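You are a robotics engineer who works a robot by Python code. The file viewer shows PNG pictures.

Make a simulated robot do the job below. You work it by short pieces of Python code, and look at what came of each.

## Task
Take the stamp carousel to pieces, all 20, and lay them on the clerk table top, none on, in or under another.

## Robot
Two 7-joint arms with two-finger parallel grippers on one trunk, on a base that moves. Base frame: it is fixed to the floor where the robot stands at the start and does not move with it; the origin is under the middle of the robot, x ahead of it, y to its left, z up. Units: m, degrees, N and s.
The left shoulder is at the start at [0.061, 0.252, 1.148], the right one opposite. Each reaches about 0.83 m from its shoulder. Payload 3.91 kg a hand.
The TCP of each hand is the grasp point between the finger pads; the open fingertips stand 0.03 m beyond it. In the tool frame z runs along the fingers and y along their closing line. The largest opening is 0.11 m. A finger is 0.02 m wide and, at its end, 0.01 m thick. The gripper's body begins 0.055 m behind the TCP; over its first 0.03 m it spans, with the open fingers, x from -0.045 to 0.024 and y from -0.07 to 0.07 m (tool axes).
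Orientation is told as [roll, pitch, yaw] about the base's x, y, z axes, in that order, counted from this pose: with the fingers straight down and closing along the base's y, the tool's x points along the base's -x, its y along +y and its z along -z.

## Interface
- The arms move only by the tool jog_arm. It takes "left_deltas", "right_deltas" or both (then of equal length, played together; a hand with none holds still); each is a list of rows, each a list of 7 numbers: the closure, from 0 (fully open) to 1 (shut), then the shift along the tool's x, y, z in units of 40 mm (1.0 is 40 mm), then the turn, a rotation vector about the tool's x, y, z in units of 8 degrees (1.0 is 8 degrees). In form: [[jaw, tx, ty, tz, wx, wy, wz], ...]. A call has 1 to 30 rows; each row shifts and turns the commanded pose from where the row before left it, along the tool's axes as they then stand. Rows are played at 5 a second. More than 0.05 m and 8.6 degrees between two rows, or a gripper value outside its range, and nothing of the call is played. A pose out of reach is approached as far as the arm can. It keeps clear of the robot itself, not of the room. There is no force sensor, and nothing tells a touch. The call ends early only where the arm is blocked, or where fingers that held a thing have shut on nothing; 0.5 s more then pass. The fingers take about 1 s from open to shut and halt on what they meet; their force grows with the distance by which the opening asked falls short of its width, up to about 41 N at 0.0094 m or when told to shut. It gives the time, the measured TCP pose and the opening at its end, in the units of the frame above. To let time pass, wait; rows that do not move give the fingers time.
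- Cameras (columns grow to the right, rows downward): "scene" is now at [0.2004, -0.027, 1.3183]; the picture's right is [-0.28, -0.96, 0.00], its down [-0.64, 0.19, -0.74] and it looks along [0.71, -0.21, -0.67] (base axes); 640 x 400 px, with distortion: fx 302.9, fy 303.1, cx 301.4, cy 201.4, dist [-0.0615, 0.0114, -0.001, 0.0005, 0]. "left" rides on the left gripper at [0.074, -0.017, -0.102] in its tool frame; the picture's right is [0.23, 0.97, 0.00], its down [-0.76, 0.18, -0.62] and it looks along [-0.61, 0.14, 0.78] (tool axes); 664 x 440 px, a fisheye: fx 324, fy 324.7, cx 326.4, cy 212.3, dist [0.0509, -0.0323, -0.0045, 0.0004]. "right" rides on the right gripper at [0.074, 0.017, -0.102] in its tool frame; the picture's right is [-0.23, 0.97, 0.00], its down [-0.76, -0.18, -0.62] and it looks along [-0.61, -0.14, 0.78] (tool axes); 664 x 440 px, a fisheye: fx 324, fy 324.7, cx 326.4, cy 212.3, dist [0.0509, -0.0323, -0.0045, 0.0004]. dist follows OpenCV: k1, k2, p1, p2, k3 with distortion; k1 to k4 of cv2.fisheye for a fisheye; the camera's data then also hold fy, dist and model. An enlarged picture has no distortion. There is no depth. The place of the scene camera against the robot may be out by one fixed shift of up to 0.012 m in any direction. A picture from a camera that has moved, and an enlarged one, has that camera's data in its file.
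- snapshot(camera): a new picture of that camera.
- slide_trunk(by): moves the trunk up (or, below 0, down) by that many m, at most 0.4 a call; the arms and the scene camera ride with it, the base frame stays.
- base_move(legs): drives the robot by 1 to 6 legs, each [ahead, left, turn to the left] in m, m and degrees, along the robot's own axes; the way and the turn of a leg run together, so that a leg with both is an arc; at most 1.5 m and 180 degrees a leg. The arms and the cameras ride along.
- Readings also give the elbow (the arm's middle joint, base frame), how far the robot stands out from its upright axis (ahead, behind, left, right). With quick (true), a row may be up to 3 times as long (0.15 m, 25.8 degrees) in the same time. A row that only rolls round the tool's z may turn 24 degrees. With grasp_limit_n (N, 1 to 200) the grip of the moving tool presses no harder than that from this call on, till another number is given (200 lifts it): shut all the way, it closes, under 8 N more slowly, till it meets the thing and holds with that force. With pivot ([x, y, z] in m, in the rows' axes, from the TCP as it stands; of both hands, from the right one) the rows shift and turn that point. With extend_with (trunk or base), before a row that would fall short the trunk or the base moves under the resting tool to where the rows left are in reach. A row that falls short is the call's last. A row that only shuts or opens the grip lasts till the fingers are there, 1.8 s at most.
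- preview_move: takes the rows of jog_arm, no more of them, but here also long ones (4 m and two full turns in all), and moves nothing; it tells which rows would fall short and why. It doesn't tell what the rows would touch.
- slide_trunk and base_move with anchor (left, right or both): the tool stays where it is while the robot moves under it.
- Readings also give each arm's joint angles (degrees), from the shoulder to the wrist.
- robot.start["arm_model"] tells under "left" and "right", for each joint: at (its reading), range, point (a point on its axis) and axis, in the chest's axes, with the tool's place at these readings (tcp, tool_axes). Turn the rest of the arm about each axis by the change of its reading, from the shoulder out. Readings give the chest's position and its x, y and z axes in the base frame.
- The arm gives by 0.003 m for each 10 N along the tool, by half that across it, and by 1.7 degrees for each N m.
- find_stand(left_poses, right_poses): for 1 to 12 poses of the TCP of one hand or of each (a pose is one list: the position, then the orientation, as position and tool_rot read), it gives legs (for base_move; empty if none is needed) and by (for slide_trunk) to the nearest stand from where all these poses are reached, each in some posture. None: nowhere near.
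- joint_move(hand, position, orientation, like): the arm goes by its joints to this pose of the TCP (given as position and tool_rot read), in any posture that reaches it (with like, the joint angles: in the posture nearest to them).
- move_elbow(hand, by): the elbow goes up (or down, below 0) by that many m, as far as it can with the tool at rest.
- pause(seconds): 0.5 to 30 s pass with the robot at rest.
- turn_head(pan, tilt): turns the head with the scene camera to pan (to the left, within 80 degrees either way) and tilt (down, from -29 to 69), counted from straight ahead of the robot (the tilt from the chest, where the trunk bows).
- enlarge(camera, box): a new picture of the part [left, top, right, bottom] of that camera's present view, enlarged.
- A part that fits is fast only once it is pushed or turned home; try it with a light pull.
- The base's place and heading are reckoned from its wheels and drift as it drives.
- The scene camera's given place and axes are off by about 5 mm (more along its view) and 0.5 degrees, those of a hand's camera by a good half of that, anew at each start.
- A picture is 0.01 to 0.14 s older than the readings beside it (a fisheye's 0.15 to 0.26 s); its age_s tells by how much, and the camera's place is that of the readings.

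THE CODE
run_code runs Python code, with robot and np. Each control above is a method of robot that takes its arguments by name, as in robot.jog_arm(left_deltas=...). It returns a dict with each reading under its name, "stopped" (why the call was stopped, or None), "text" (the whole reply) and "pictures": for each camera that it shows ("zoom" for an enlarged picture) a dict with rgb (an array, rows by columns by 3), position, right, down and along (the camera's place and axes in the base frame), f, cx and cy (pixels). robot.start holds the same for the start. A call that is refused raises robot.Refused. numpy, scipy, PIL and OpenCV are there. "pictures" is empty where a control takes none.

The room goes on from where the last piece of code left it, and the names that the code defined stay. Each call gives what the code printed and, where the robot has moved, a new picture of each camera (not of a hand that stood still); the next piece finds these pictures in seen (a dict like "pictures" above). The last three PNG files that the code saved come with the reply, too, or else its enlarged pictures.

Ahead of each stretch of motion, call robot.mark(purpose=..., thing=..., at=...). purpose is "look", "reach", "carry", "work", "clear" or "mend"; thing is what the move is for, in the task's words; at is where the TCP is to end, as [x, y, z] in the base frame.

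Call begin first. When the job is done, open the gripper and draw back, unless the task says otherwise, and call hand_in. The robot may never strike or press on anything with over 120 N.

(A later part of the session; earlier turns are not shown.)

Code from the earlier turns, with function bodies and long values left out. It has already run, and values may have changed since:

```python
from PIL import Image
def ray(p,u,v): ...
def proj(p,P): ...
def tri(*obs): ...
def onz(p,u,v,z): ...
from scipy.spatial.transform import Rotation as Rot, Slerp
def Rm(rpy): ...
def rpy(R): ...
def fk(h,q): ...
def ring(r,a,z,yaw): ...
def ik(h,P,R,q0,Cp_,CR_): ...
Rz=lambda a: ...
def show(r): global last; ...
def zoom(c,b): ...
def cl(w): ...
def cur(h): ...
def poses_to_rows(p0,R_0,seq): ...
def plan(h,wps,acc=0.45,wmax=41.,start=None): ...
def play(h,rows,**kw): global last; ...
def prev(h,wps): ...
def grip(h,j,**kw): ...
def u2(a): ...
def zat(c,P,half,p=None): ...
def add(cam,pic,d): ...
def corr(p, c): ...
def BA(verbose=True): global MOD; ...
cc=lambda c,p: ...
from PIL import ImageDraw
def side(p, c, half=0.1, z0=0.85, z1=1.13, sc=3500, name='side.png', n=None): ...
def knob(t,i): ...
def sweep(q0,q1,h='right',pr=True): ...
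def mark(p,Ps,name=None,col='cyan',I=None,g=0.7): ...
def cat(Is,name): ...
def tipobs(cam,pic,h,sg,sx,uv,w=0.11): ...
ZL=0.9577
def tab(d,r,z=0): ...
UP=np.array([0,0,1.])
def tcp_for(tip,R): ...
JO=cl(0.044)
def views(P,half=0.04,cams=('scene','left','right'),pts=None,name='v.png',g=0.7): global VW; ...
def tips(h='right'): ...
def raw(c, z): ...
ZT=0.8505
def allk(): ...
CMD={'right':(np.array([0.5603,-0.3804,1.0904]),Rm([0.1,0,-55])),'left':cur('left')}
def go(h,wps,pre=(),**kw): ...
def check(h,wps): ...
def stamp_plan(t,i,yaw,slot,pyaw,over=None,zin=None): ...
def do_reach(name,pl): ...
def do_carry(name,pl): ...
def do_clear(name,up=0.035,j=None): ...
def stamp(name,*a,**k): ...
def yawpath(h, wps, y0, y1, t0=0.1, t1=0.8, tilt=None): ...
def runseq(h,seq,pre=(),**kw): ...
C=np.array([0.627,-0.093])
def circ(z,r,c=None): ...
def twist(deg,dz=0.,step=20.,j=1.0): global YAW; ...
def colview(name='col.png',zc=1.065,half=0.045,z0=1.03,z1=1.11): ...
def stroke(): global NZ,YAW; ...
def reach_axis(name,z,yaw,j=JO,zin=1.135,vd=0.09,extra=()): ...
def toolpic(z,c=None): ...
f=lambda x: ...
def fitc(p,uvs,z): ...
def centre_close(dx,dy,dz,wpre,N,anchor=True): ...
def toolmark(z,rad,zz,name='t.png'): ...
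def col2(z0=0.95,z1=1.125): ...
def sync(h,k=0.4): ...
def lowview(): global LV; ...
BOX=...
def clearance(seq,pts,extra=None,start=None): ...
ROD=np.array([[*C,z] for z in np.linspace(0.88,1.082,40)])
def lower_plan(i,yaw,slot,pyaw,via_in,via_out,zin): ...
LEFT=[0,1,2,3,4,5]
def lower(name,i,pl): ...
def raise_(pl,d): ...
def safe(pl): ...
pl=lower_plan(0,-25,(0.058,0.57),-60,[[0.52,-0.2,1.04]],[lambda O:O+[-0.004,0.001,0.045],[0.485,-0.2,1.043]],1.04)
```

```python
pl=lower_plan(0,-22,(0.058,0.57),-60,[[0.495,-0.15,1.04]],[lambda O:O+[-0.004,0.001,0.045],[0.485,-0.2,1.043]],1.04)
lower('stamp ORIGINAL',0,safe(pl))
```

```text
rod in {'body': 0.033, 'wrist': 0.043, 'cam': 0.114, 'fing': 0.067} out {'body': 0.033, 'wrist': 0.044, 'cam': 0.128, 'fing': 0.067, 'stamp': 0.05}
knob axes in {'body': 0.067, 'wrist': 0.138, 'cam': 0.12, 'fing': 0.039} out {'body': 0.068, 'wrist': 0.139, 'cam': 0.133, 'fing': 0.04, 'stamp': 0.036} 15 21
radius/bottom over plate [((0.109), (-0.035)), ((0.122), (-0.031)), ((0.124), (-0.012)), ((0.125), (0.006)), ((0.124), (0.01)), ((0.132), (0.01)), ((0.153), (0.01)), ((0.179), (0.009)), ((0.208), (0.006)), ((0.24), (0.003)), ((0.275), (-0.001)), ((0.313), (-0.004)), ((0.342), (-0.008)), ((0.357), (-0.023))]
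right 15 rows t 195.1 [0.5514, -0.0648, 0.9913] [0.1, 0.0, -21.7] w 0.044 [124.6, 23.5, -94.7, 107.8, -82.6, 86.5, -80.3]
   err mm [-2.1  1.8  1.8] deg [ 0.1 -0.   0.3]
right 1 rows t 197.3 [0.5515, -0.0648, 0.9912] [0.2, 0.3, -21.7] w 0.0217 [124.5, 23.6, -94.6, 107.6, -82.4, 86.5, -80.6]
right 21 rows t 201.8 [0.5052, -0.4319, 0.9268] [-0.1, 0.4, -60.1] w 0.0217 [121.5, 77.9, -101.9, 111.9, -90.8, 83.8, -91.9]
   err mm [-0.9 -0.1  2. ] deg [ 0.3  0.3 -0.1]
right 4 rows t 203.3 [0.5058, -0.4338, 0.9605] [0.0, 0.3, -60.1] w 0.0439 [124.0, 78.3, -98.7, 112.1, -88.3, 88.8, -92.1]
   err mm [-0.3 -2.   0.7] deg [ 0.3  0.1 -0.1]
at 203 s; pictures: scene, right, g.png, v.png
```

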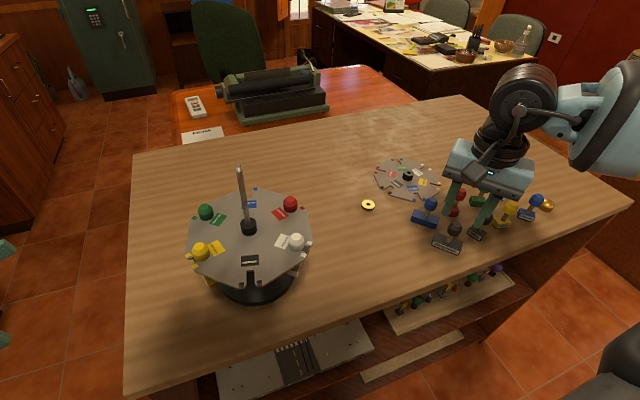

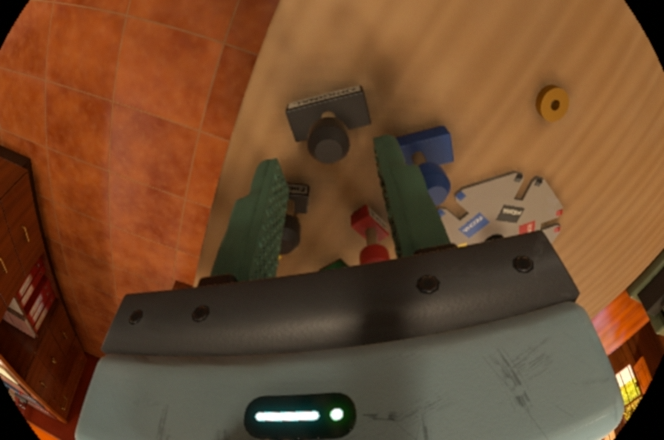

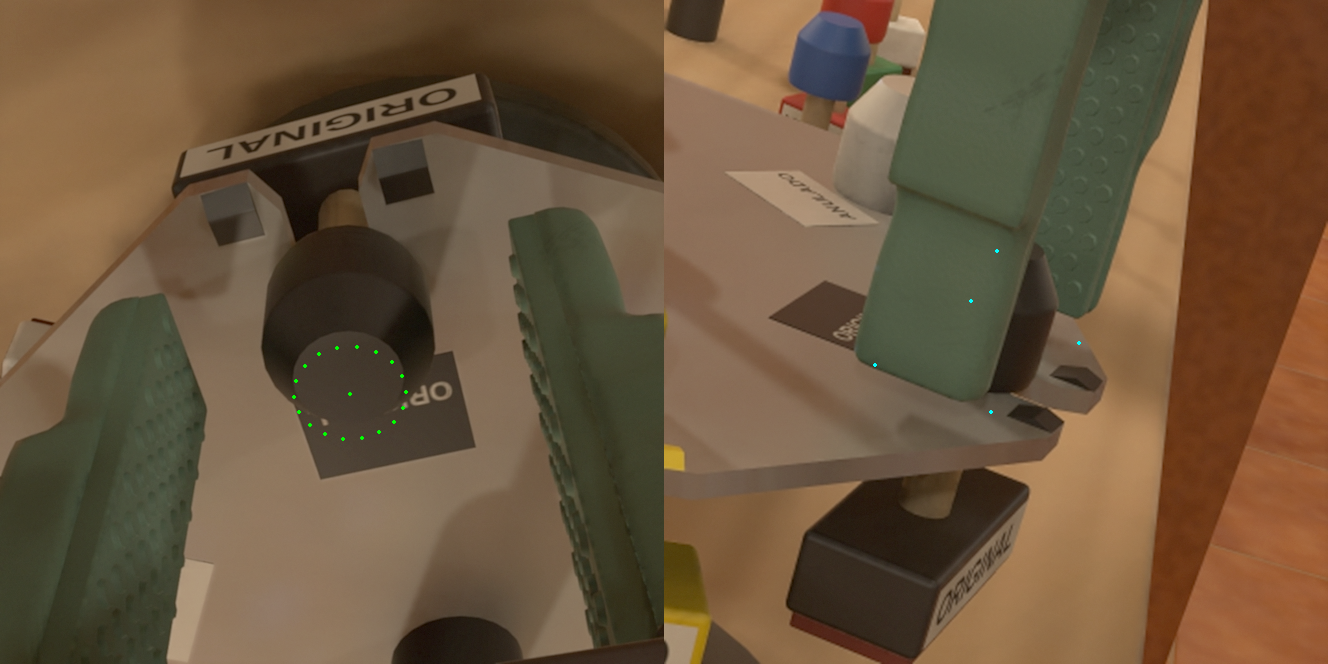

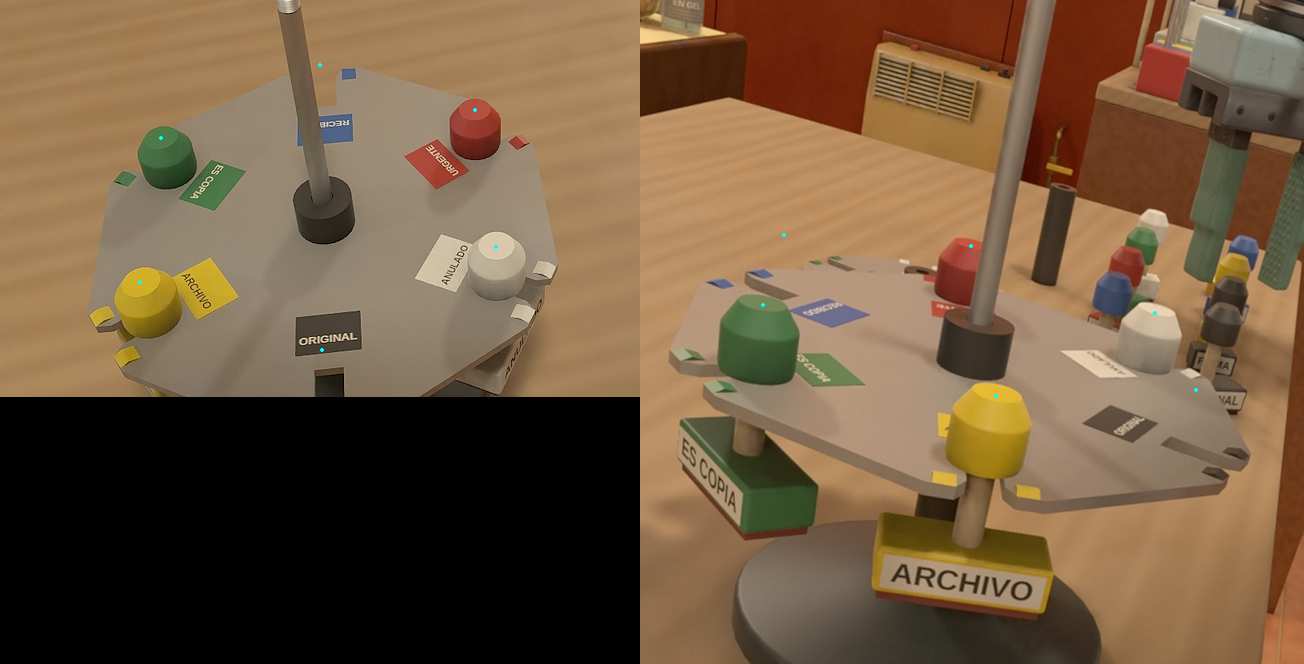

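```python
pl=lower_plan(5,-78,(0.058,0.493),-60,[[0.52,-0.22,1.06],[0.545,-0.05,1.065]],[lambda O:O+[0,0.003,0.078],[0.53,-0.08,1.076],[0.515,-0.22,1.07]],1.06)
lower('stamp ARCHIVO',5,safe(pl))
```

```text
rod in {'body': 0.033, 'wrist': 0.043, 'cam': 0.095, 'fing': 0.046} out {'body': 0.033, 'wrist': 0.044, 'cam': 0.11, 'fing': 0.052, 'stamp': 0.047}
knob axes in {'body': 0.067, 'wrist': 0.138, 'cam': 0.134, 'fing': 0.041} out {'body': 0.068, 'wrist': 0.139, 'cam': 0.114, 'fing': 0.041, 'stamp': 0.021} 17 22
radius/bottom over plate [((0.109), (-0.035)), ((0.121), (-0.031)), ((0.123), (-0.011)), ((0.123), (0.02)), ((0.113), (0.039)), ((0.097), (0.043)), ((0.087), (0.043)), ((0.094), (0.043)), ((0.107), (0.041)), ((0.132), (0.039)), ((0.164), (0.035)), ((0.198), (0.025)), ((0.234), (0.011)), ((0.266), (-0.002))]
right 17 rows t 207.1 [0.6116, -0.0156, 0.9903] [-0.1, -0.1, -77.7] w 0.0439 [125.3, 11.6, -97.0, 88.3, -80.3, 85.4, -32.3]
   err mm [-1.4  0.7  0.8] deg [-0.1  0.1  0.3]
right 1 rows t 209.2 [0.6116, -0.0157, 0.9901] [-0.1, -0.2, -78.1] w 0.0219 [125.3, 11.6, -97.0, 88.4, -80.3, 85.4, -31.9]
right 22 rows t 214.0 [0.5128, -0.3557, 0.9278] [-0.1, 0.2, -60.1] w 0.0219 [119.1, 69.8, -99.5, 117.9, -91.8, 84.0, -77.6]
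   err mm [-2.8 -0.3  3. ] deg [ 0.1  0.2 -0.1]
right 4 rows t 215.4 [0.5139, -0.3554, 0.9619] [-0.1, 0.1, -60.1] w 0.0439 [121.9, 70.2, -96.6, 118.0, -88.3, 88.5, -78.0]
   err mm [-1.7 -0.   2.1] deg [ 0.   0.1 -0.1]
at 215 s; pictures: scene, right, g.png, v.png
```

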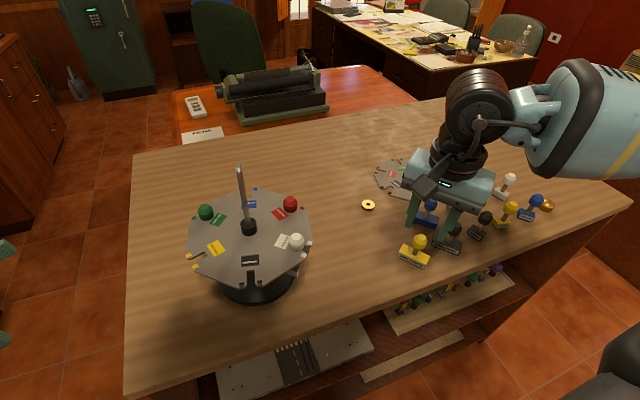

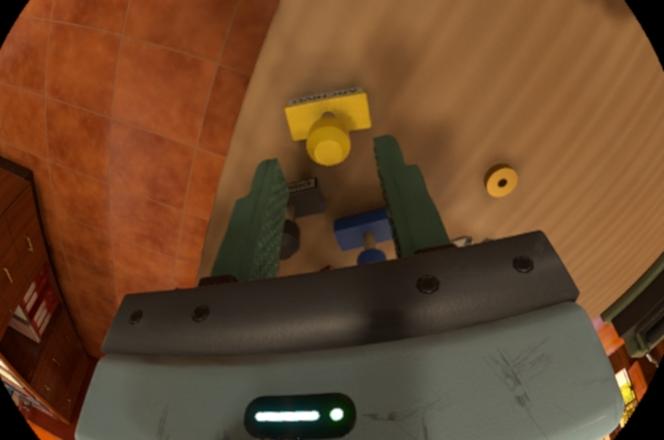

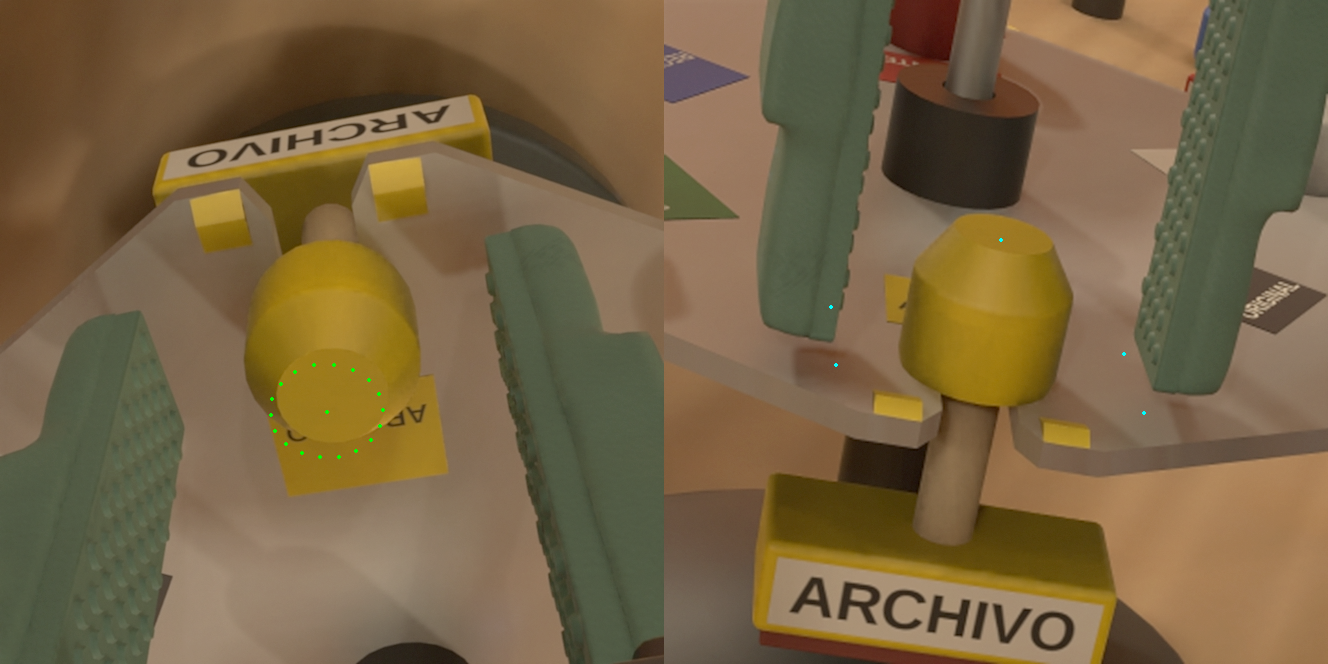

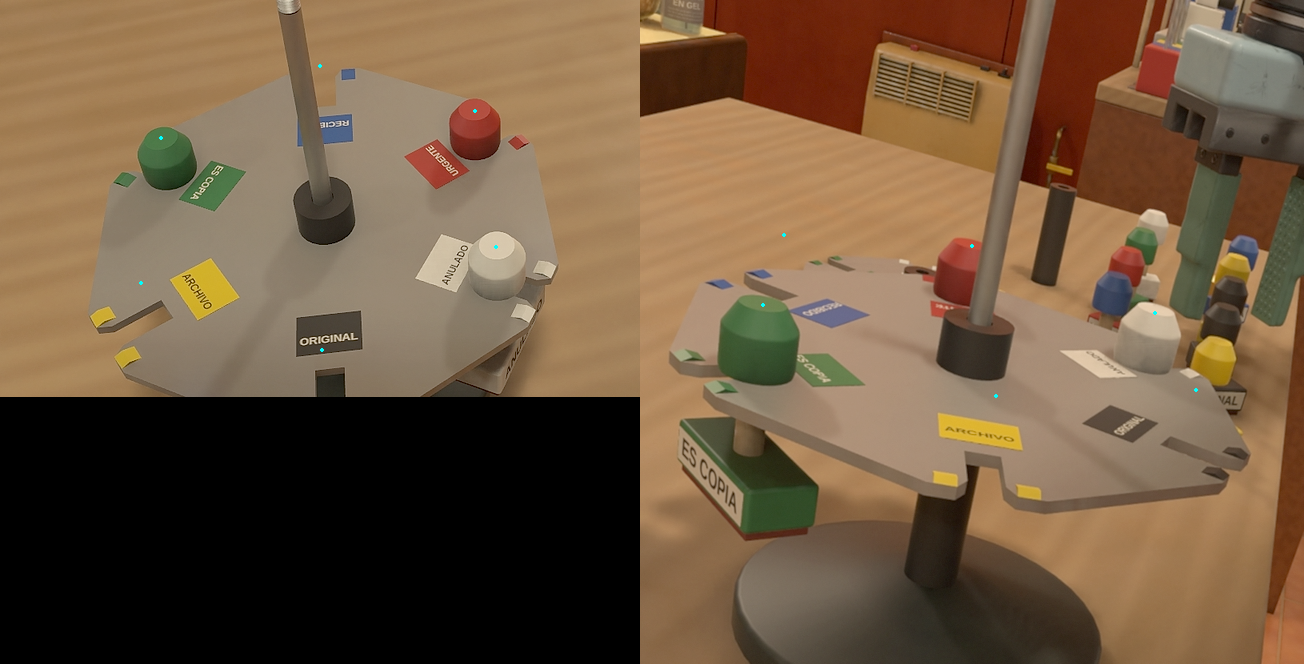

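```python
CMD['right']=(CMD['right'][0]+[-0.0006,0,0.0006],CMD['right'][1])
pl=lower_plan(2,-125,(0.128,0.493),-105,[[0.6,-0.27,1.035]],[lambda O:O+[0.0,-0.02,0.025]],1.037)
lower('stamp URGENTE',2,safe(raise_(pl,0.001)))
```

```text
rod in {'body': 0.031, 'wrist': 0.033, 'cam': 0.043, 'fing': 0.047} out {'body': 0.031, 'wrist': 0.035, 'cam': 0.043, 'fing': 0.047, 'stamp': 0.038}
knob axes in {'body': 0.067, 'wrist': 0.139, 'cam': 0.1, 'fing': 0.038} out {'body': 0.069, 'wrist': 0.141, 'cam': 0.101, 'fing': 0.038, 'stamp': 0.052} 13 15
radius/bottom over plate [((0.107), (-0.035)), ((0.123), (-0.032)), ((0.138), (-0.016)), ((0.159), (-0.009)), ((0.192), (-0.009)), ((0.231), (-0.009)), ((0.259), (-0.01)), ((0.272), (-0.025)), ((0.274), (-0.053)), ((0.274), (-0.081)), ((0.274), (-0.096)), ((0.274), (-0.103)), ((0.274), (-0.108))]
right 13 rows t 218.5 [0.6391, -0.1679, 0.9908] [0.1, 0.0, -125.1] w 0.0439 [124.5, 31.5, -96.9, 92.2, -82.5, 87.5, -0.5]
   err mm [-1.4  1.8  0.3] deg [-0.1 -0.1 -0.1]
right 1 rows t 220.9 [0.6391, -0.1678, 0.9909] [0.1, 0.0, -125.1] w 0.0214 [124.5, 31.5, -96.9, 92.2, -82.5, 87.5, -0.6]
right 14 rows t 224.0 [0.5831, -0.3637, 0.9277] [-0.1, 0.2, -105.2] w 0.0214 [118.7, 60.4, -99.7, 101.3, -89.6, 82.8, -39.7]
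   err mm [-2.   0.3  1.9] deg [ 0.2  0.  -0.2]
right 4 rows t 225.4 [0.5845, -0.3626, 0.9589] [-0.1, 0.2, -105.2] w 0.0442 [121.4, 60.7, -97.6, 101.8, -87.5, 86.9, -39.7]
   err mm [-0.6  1.4 -1.9] deg [ 0.2  0.  -0.2]
at 225 s; pictures: scene, right, g.png, v.png
```

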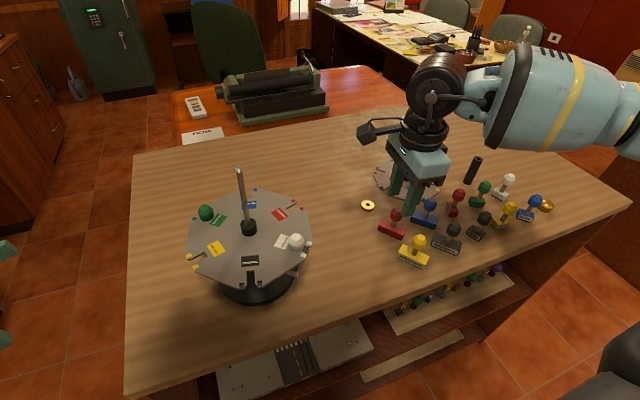

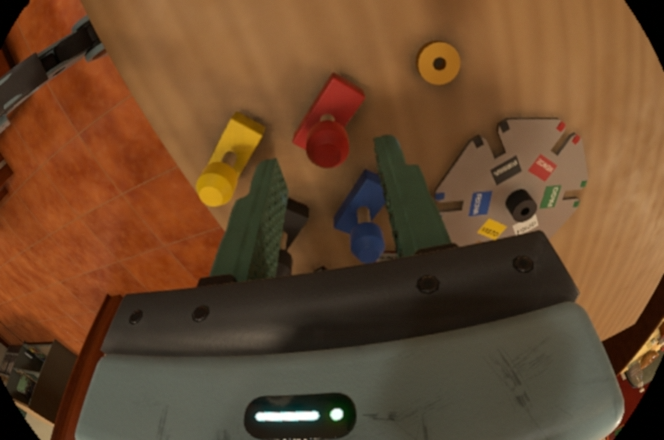

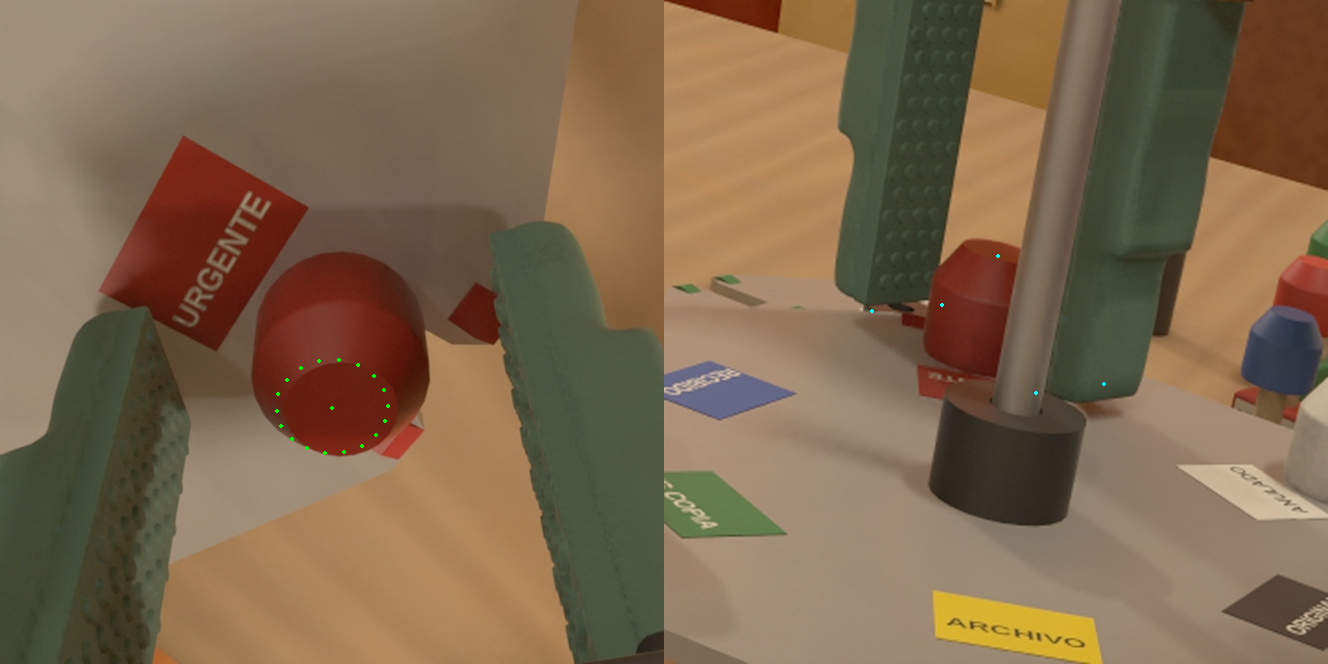

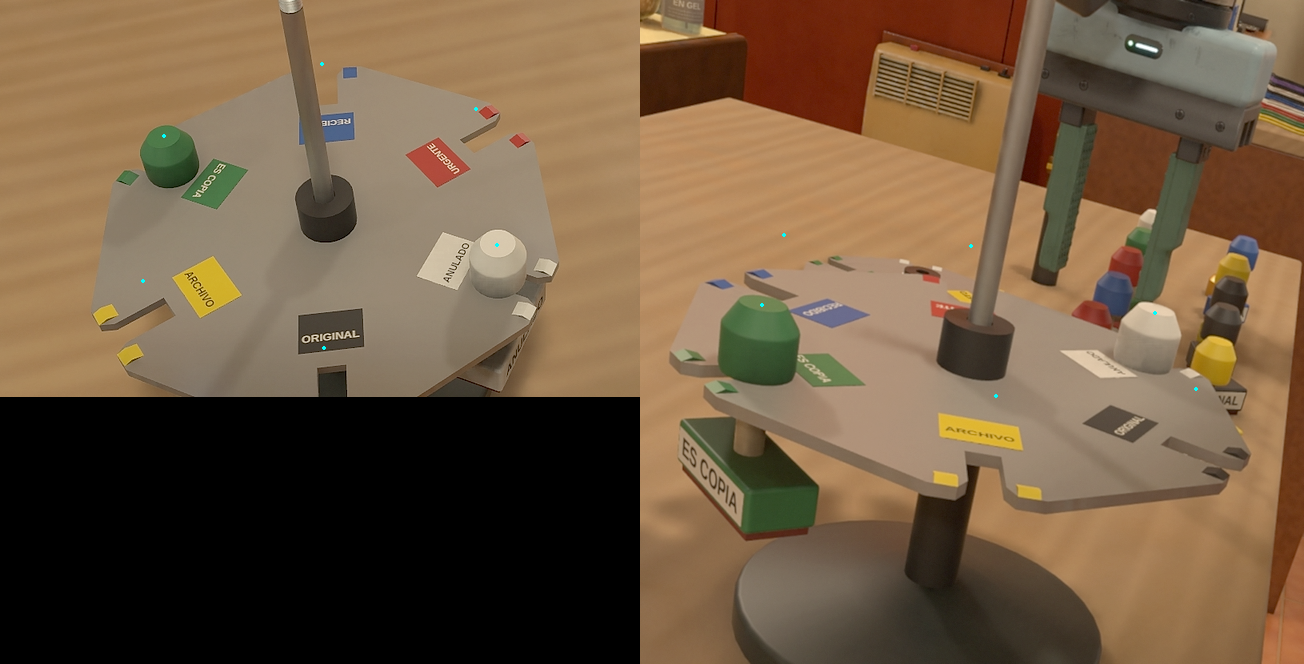

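```python
pl=lower_plan(1,-183,(0.058,0.412),-178,[[0.555,-0.25,1.035]],[lambda O:O+[-0.012,-0.018,0.022]],1.037)
lower('stamp ANULADO',1,safe(raise_(pl,0.001)))
```

```text
rod in {'body': 0.033, 'wrist': 0.033, 'cam': 0.041, 'fing': 0.049} out {'body': 0.033, 'wrist': 0.035, 'cam': 0.041, 'fing': 0.049, 'stamp': 0.039}
knob axes in {'body': 0.118, 'wrist': 0.161, 'cam': 0.135, 'fing': 0.123} out {'body': 0.119, 'wrist': 0.163, 'cam': 0.137, 'fing': 0.124, 'stamp': 0.119} 14 13
radius/bottom over plate [((0.11), (-0.035)), ((0.126), (-0.03)), ((0.143), (-0.015)), ((0.164), (-0.011)), ((0.19), (-0.01)), ((0.205), (-0.021)), ((0.208), (-0.048)), ((0.208), (-0.078)), ((0.208), (-0.095)), ((0.208), (-0.102)), ((0.208), (-0.108))]
right 14 rows t 228.6 [0.5673, -0.1429, 0.9906] [0.2, -0.2, 177.2] w 0.0442 [127.9, 34.5, -98.9, 109.4, -81.2, 85.0, 70.7]
   err mm [0.1 0.4 0.1] deg [-0.2  0.2  0.2]
right 1 rows t 230.9 [0.5672, -0.1429, 0.9906] [0.1, 0.0, 176.9] w 0.0213 [127.9, 34.5, -98.9, 109.4, -81.3, 85.0, 71.1]
right 13 rows t 234.0 [0.5261, -0.2735, 0.9275] [0.0, -0.2, -178.2] w 0.0213 [123.2, 57.5, -104.7, 119.5, -90.5, 81.0, 53.9]
   err mm [0.5 1.5 1.7] deg [-0.   0.2 -0.2]
right 4 rows t 235.5 [0.5251, -0.275, 0.9618] [0.0, -0.2, -178.2] w 0.0445 [126.2, 58.3, -101.9, 120.1, -86.7, 84.9, 53.4]
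   err mm [-0.5  0.   1. ] deg [-0.   0.2 -0.2]
at 235 s; pictures: scene, right, g.png, v.png
```

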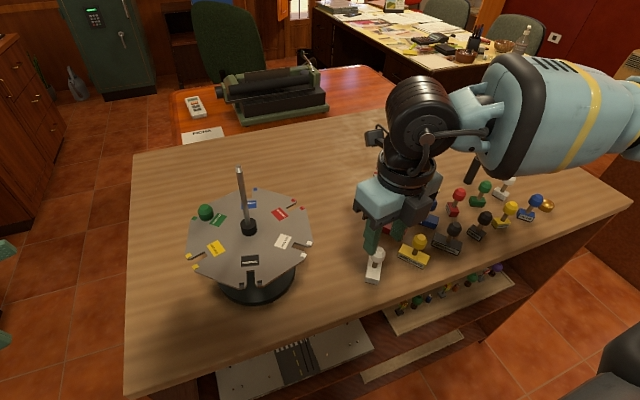

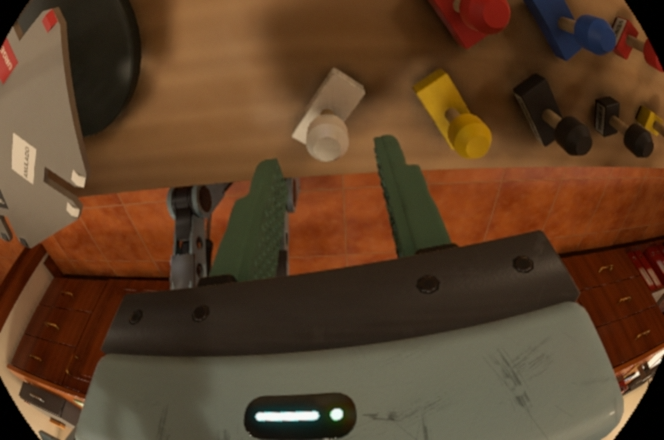

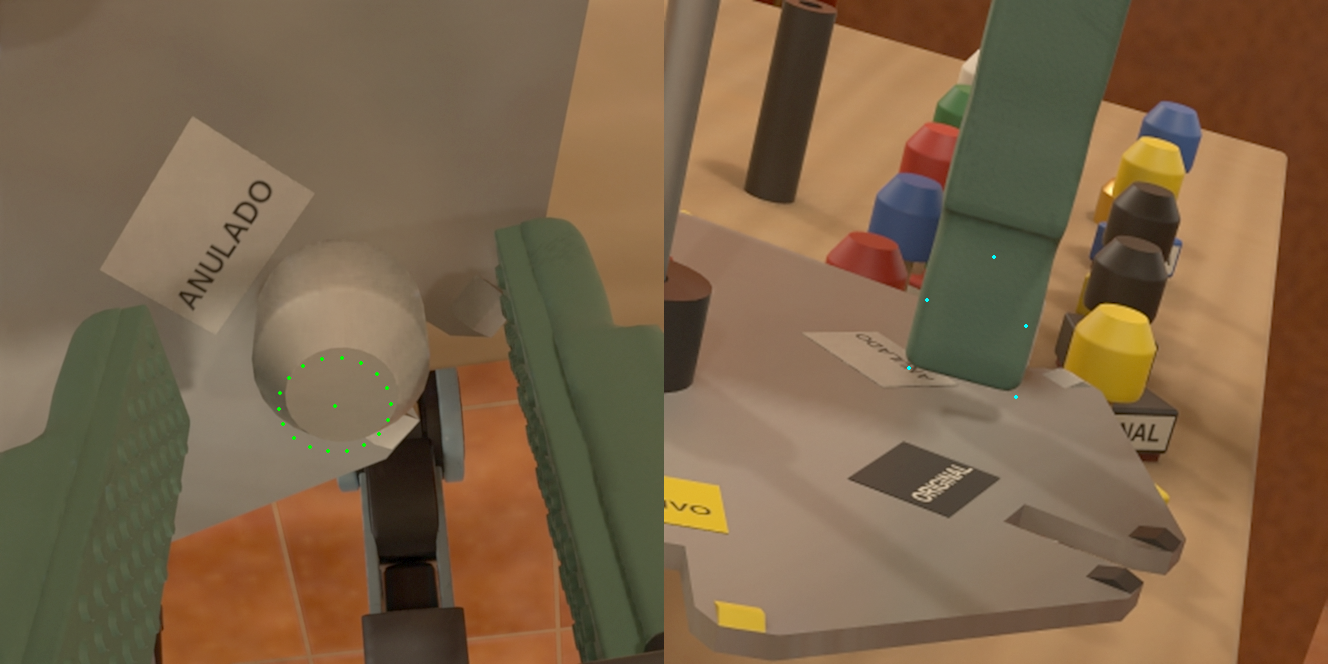

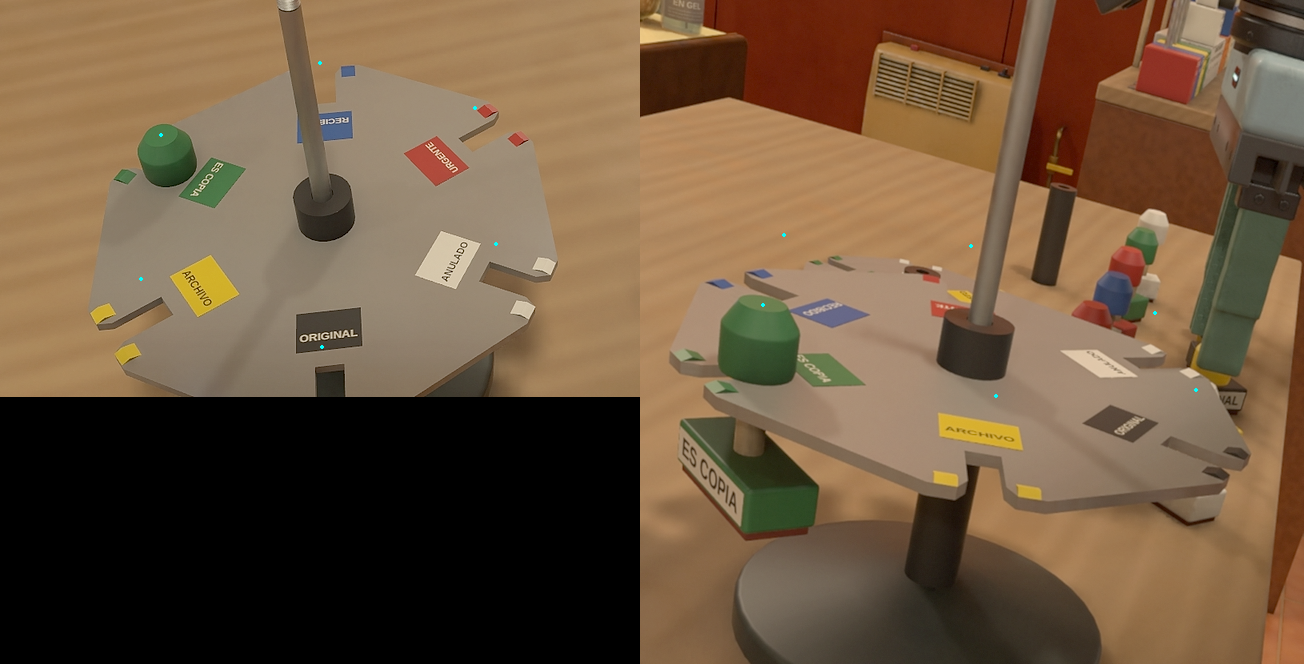

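```python
pl=lower_plan(4,-140,(0.13,0.412),-138,[[0.62,-0.215,1.055],[0.705,-0.125,1.065]],[lambda O:O+[0.002,0.001,0.064],[0.71,-0.16,1.062]],1.06)
lower('stamp ES COPIA',4,safe(pl))
```

```text
rod in {'body': 0.033, 'wrist': 0.043, 'cam': 0.107, 'fing': 0.036} out {'body': 0.033, 'wrist': 0.044, 'cam': 0.112, 'fing': 0.053, 'stamp': 0.049}
knob axes in {'body': 7.629, 'wrist': 7.548, 'cam': 7.529, 'fing': 7.68} out {'body': 7.593, 'wrist': 7.512, 'cam': 7.493, 'fing': 7.644, 'stamp': 7.688} 14 19
radius/bottom over plate [((0.11), (-0.035)), ((0.122), (-0.029)), ((0.123), (-0.006)), ((0.119), (0.02)), ((0.106), (0.029)), ((0.09), (0.029)), ((0.092), (0.029)), ((0.104), (0.025)), ((0.118), (0.016)), ((0.143), (0.007)), ((0.172), (-0.002)), ((0.189), (-0.018)), ((0.193), (-0.046)), ((0.193), (-0.077))]
right 14 rows t 238.8 [0.6862, -0.0415, 0.9891] [-0.3, -0.2, -140.3] w 0.0445 [123.5, 8.3, -97.1, 69.1, -80.4, 87.3, 14.6]
   err mm [-0.1  1.2 -0.4] deg [ 0.1  0.3 -0.3]
right 1 rows t 241.0 [0.6857, -0.0413, 0.9889] [-0.1, -0.2, -140.0] w 0.022 [123.5, 8.3, -97.1, 69.2, -80.4, 87.3, 14.3]
right 19 rows t 245.1 [0.596, -0.2829, 0.9242] [0.1, 0.1, -137.8] w 0.022 [119.7, 50.6, -100.9, 103.4, -89.4, 81.8, 4.5]
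   err mm [-1.1  1.  -0.6] deg [-0.  -0.1  0.2]
right 4 rows t 246.6 [0.5952, -0.283, 0.9596] [0.2, 0.1, -137.8] w 0.0436 [122.6, 51.1, -98.8, 103.6, -86.7, 85.6, 4.1]
   err mm [-1.9  0.9 -0.2] deg [-0.1 -0.2  0.2]
at 247 s; pictures: scene, right, g.png, v.png
```

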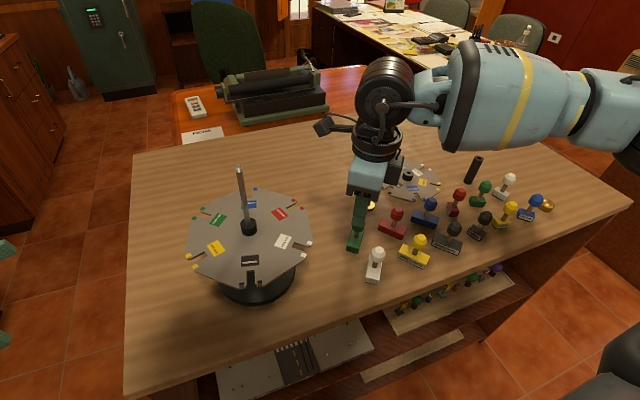

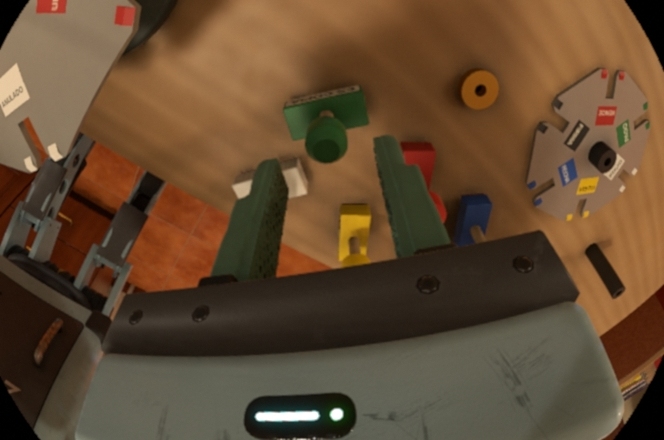

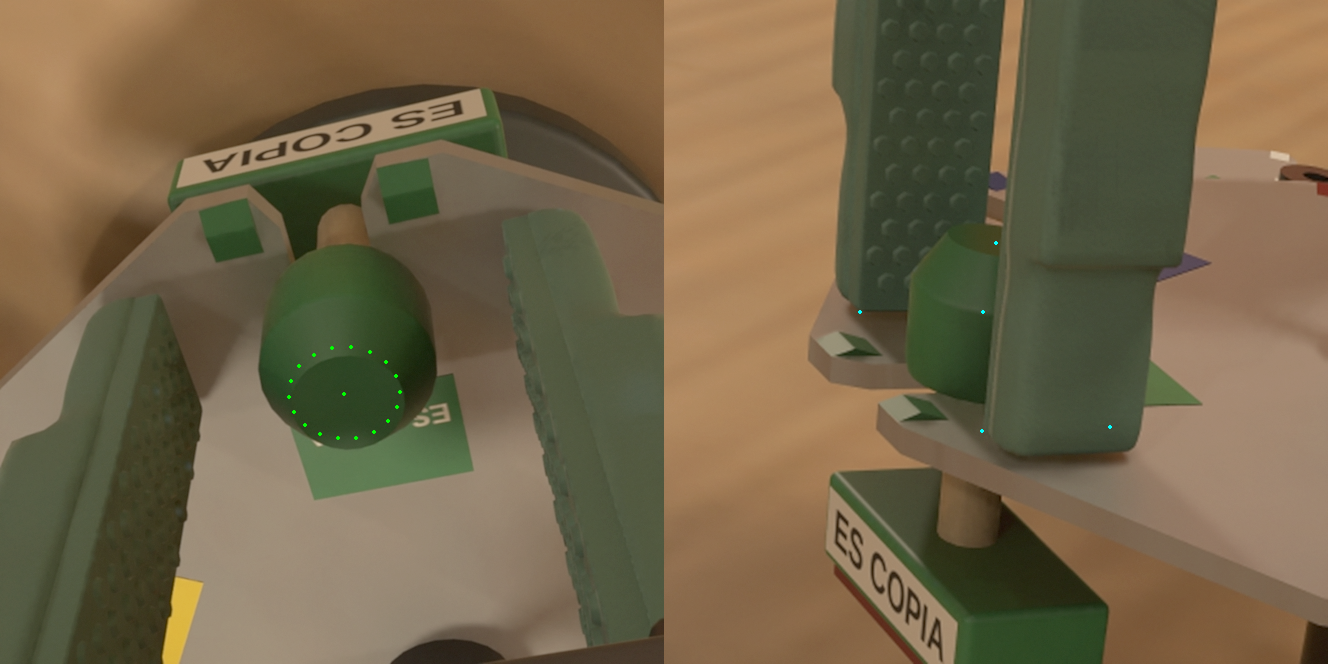

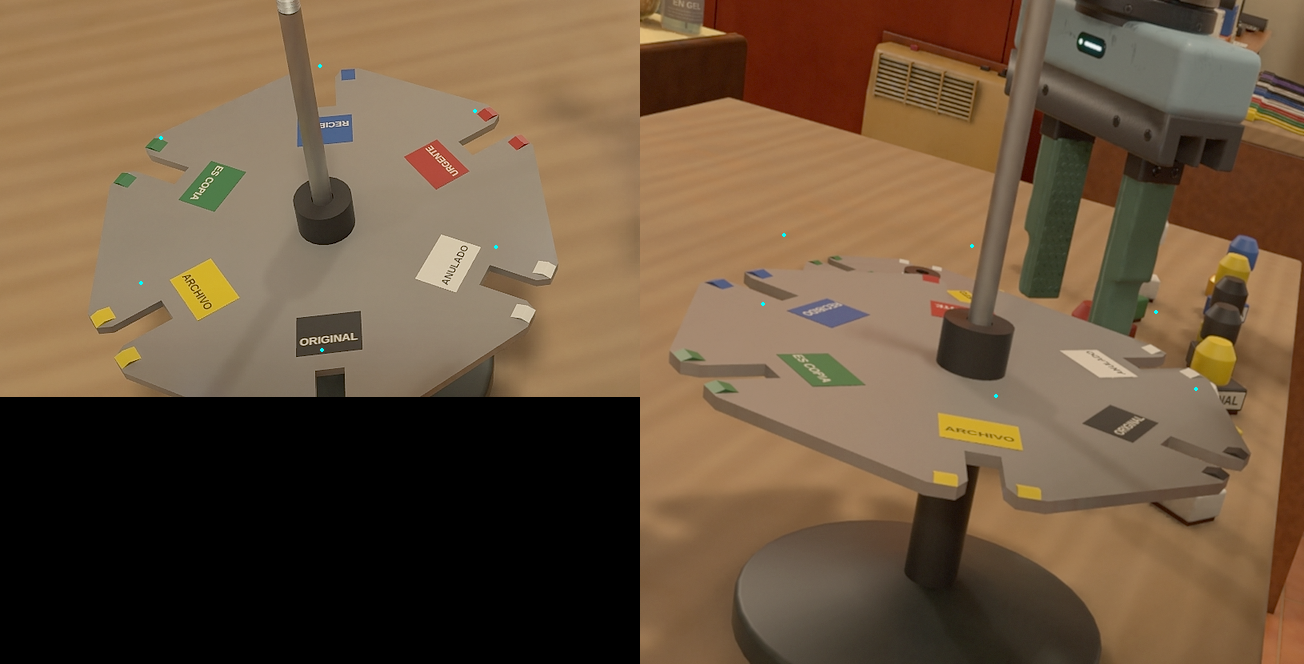

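```python
p_,R_=CMD['right']
def boxlines(I,p,lo,hi,pose,col):
    D=ImageDraw.Draw(I);cs=np.array([[x,y,z] for x in(lo[0],hi[0]) for y in(lo[1],hi[1]) for z in(lo[2],hi[2])]);uv=proj(p,pose[0]+cs@pose[1].T)
    for i in range(8):
        for k in(1,2,4):
            if not i&k: D.line([tuple(uv[i]),tuple(uv[i|k])],fill=col)
Is=[];HV={}
for c in('scene','left'):
    z=cc(c,zat(c,p_+R_@[0.03,0,-0.09],0.09));HV[c]=z;I=mark(z,[p_+R_@[0.074,0.017,-0.102]])
    for n,col in(('body','lime'),('cam','yellow')): boxlines(I,z,*BOX[n],(p_,R_),col)
    Is.append(I)
cat(Is,'hand.png')
side(cc('left',zat('left',[*C,0.92],0.085)),C,0.08,0.83,0.99,4500,'low.png');
```

```text
at 247 s; pictures: hand.png, low.png
```

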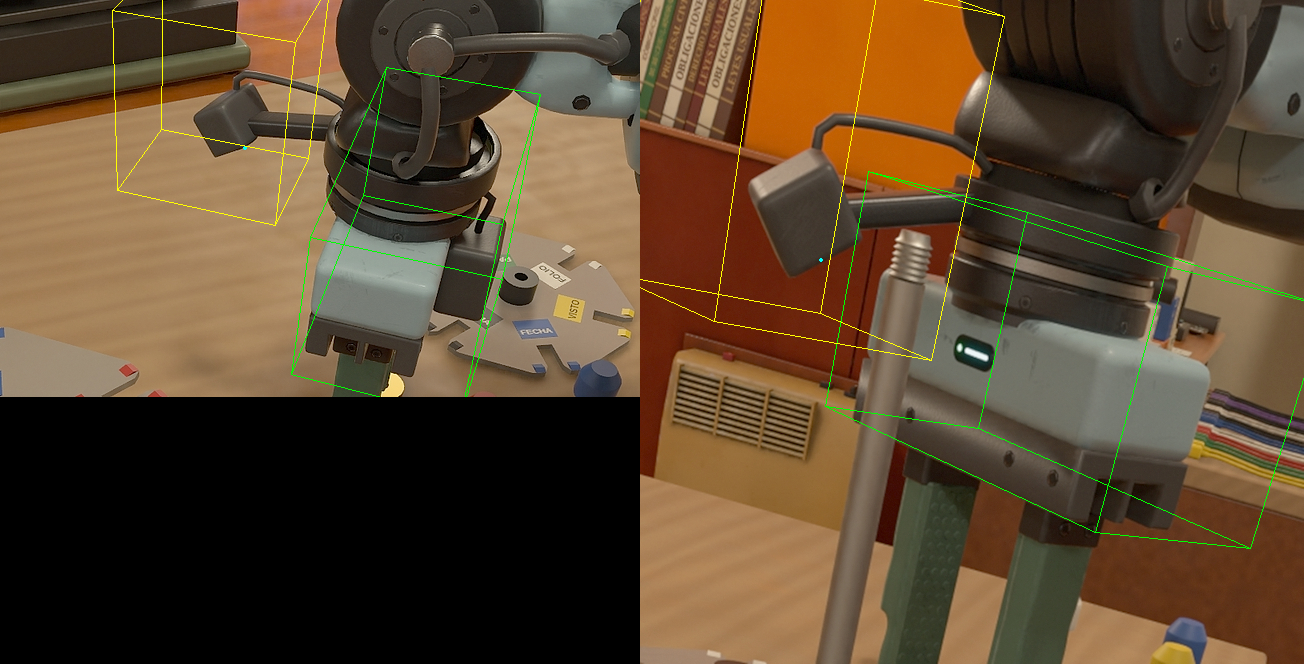

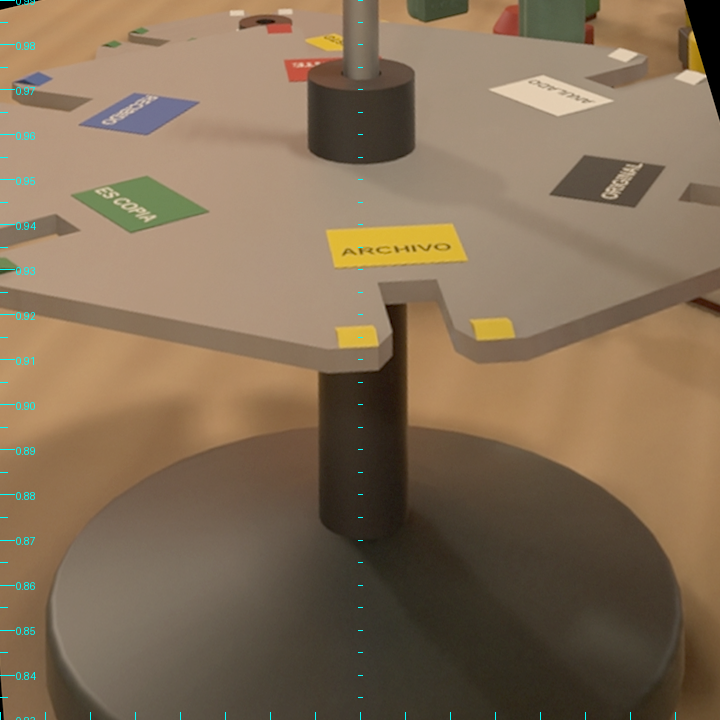

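```python
BOX['cam']=([0.06,-0.002,-0.14],[0.102,0.038,-0.091])
def Rs(th,psi): return Rm([0,th,psi-180])
def slant_tcp(xy,zlow,th,psi,back=0.001):
    R=Rs(th,psi);c=R@[-0.0097,0,0.0292]
    return np.r_[xy[:2],zlow]+back*u2(psi)-c
TH,PSI=43,14
Rg=Rs(TH,PSI);G=slant_tcp(C,ZL+0.0025,TH,PSI)
p0=CMD['right'][0]
w1=[dict(p=p0+0.02*UP,R=CMD['right'][1],r=0.018),dict(p=[0.565,-0.21,1.03],R=None,r=0.04),dict(p=G-0.055*u2(PSI)+0.03*UP,R=Rg,j=cl(0.048),r=0.02),dict(p=G,v=0.06)]
PT2=slant_tcp(tab(0.345,0.40),ZT+0.0025+0.0047-0.001,TH,2)
w2=[dict(p=G+0.145*UP,v=0.06),dict(p=G+0.152*UP+0.16*u2(-52),R=None,r=0.04),dict(p=PT2+0.1*UP,R=Rs(TH,2),r=0.04),dict(p=PT2)]
BOXF=BOX.pop('fing');BOX['f1']=([-0.011,0.024,-0.055],[0.011,0.04,0.03]);BOX['f2']=([-0.011,-0.04,-0.055],[0.011,-0.024,0.03])
s1=plan('right',w1,start=CMD['right'])[1];print(G,clearance(s1,ROD),clearance(plan('right',w2,start=(G,Rg))[1],ROD,None,(G,Rg)))
PLATE=np.array([np.r_[C,ZL+0.0015*(r_>0.09)]+r_*u2(a) for a in range(0,360,6) for r_ in(0.04,0.06,0.08,0.1)]);print(clearance(s1,PLATE))
check('right',w1+w2)
assert min(clearance(s1,ROD).values())>0.018
robot.mark(purpose='reach',thing='lower tier of the carousel',at=[float(x) for x in G])
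r=go('right',w1)
def slantview(zc,rad,z0,z1):
    p,R=CMD['right'];z=zat('right',[*C,zc],0.04);global SV;SV=z
    pts=[R.T@(np.array(x)-p) for x in circ(zc,rad)+[np.r_[C,zc+k*0.01] for k in range(5)]]
    cat([side(cc('left',zat('left',[*C,(z0+z1)/2],0.05)),C,0.045,z0,z1,8000,'/tmp/s.jpg'),mark(toolpic(z),pts,col='lime'),mark(cc('scene',zat('scene',[*C,zc],0.04)),circ(zc,rad))],'col.png')
slantview(0.9733,0.012,0.94,1.02)
```

```text
[ 0.6155 -0.0959  0.9882] {'body': 0.032, 'wrist': 0.068, 'cam': 0.03, 'f1': 0.024, 'f2': 0.024} {'body': 0.032, 'wrist': 0.069, 'cam': 0.032, 'f1': 0.024, 'f2': 0.024}
{'body': 0.039, 'wrist': 0.093, 'cam': 0.098, 'f1': 0.002, 'f2': 0.001}
right 14 rows t 249.9 [0.6149, -0.0965, 0.9887] [0.0, 43.1, -165.8] w 0.0468 [118.4, 37.1, -97.2, 125.6, -133.7, 71.2, 78.0]
   err mm [-0.6 -0.6  0.5] deg [ 0.  -0.1  0.2]
at 250 s; pictures: scene, right
```

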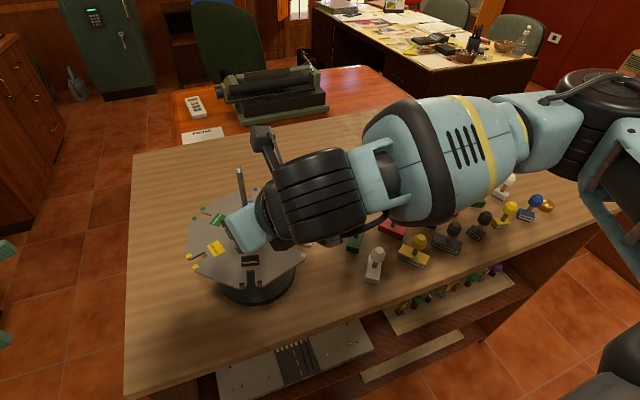

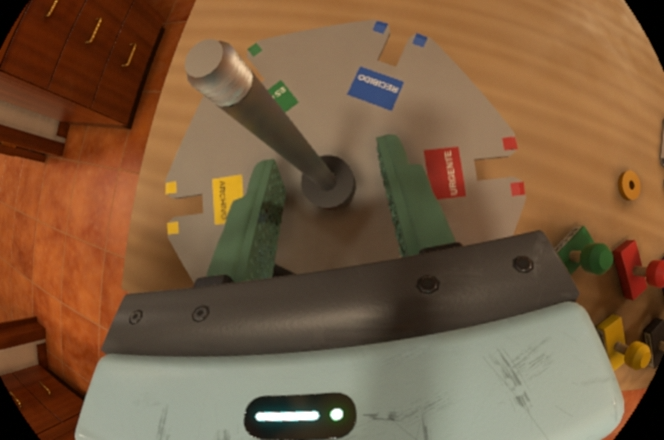

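```python
slantview(0.9733,0.012,0.94,1.02)
Image.open('col.png').save('slant1.png')
```

```text
at 250 s; pictures: none, as the robot has not moved
```

```python
import os
print(os.getcwd(),len(os.listdir('.')),[ (f,os.path.getsize(f)) for f in('col.png','slant1.png')],Image.open('slant1.png').size)
print(sorted(os.listdir('.'))[-40:])
```

```text
/workdir/runs/start0 22 [('col.png', 1214997), ('slant1.png', 1214997)] (2024, 664)
['.link', '.mark', '.new', '.shown', 'arch.png', 'c1.png', 'c2.png', 'cap.png', 'col.png', 'firma.png', 'g.png', 'hand.png', 'left_tips.png', 'low.png', 'now.json', 'pics', 'printed.txt', 'put.png', 'right_tips.png', 'side.png', 'slant1.png', 'v.png']
at 250 s; pictures: none, as the robot has not moved
```

View /workdir/runs/start0/slant1.png

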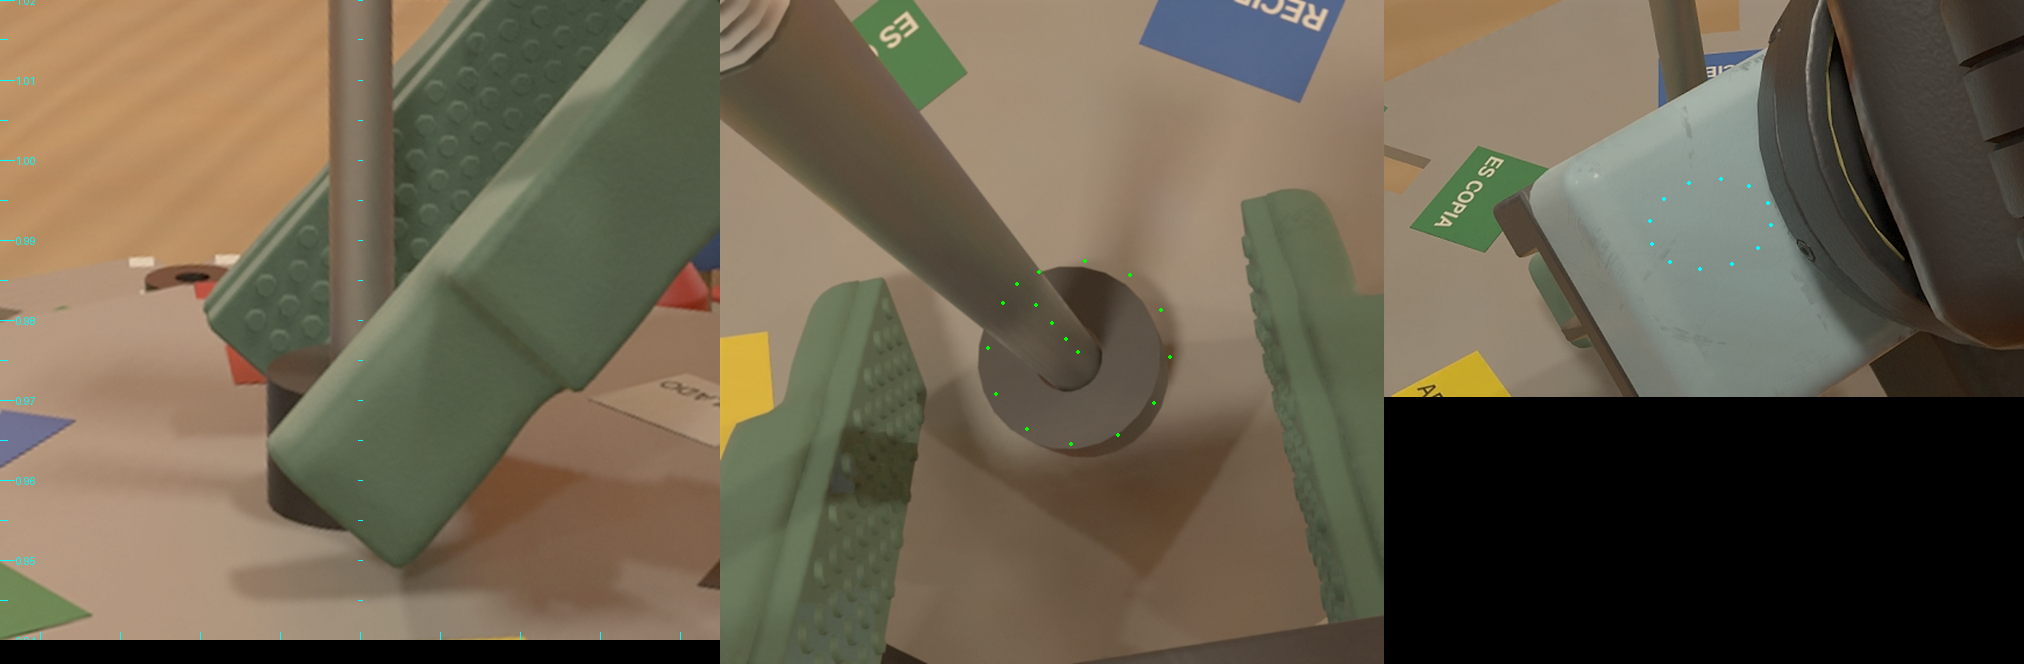

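```python
r=centre_close(0,-0.001,0.0004,0.036,25,anchor=False)
assert 0.0205<r['right_grip_width']<0.025
G2=CMD['right'][0].copy()
robot.mark(purpose='carry',thing='lower tier of the carousel',at=[float(x) for x in PT2])
r=go('right',[dict(p=G2+0.03*UP,v=0.04)])
cat([side(cc('left',zat('left',[*C,0.94],0.12)),C,0.11,0.82,1.04,3200,'/tmp/s.jpg'),side(cc('left',zat('left',[*C,0.96],0.05)),C,0.045,0.92,1.01,7800,'/tmp/s.jpg')],'col.png')
```

```text
right 2 rows t 251.1 [0.6152, -0.0954, 0.9881] [0.0, 43.1, -165.8] w 0.0237 [118.3, 36.9, -97.1, 125.5, -133.7, 71.2, 78.0]
  cmd [ 0.6156 -0.0948  0.9879]
right 5 rows t 252.8 [0.6158, -0.0949, 1.0165] [0.0, 43.1, -165.8] w 0.0236 [121.9, 36.9, -95.1, 125.5, -128.5, 72.4, 76.5]
   err mm [ 0.2 -0.1 -1.4] deg [ 0.  -0.1  0.2]
at 253 s; pictures: scene, right, col.png
```

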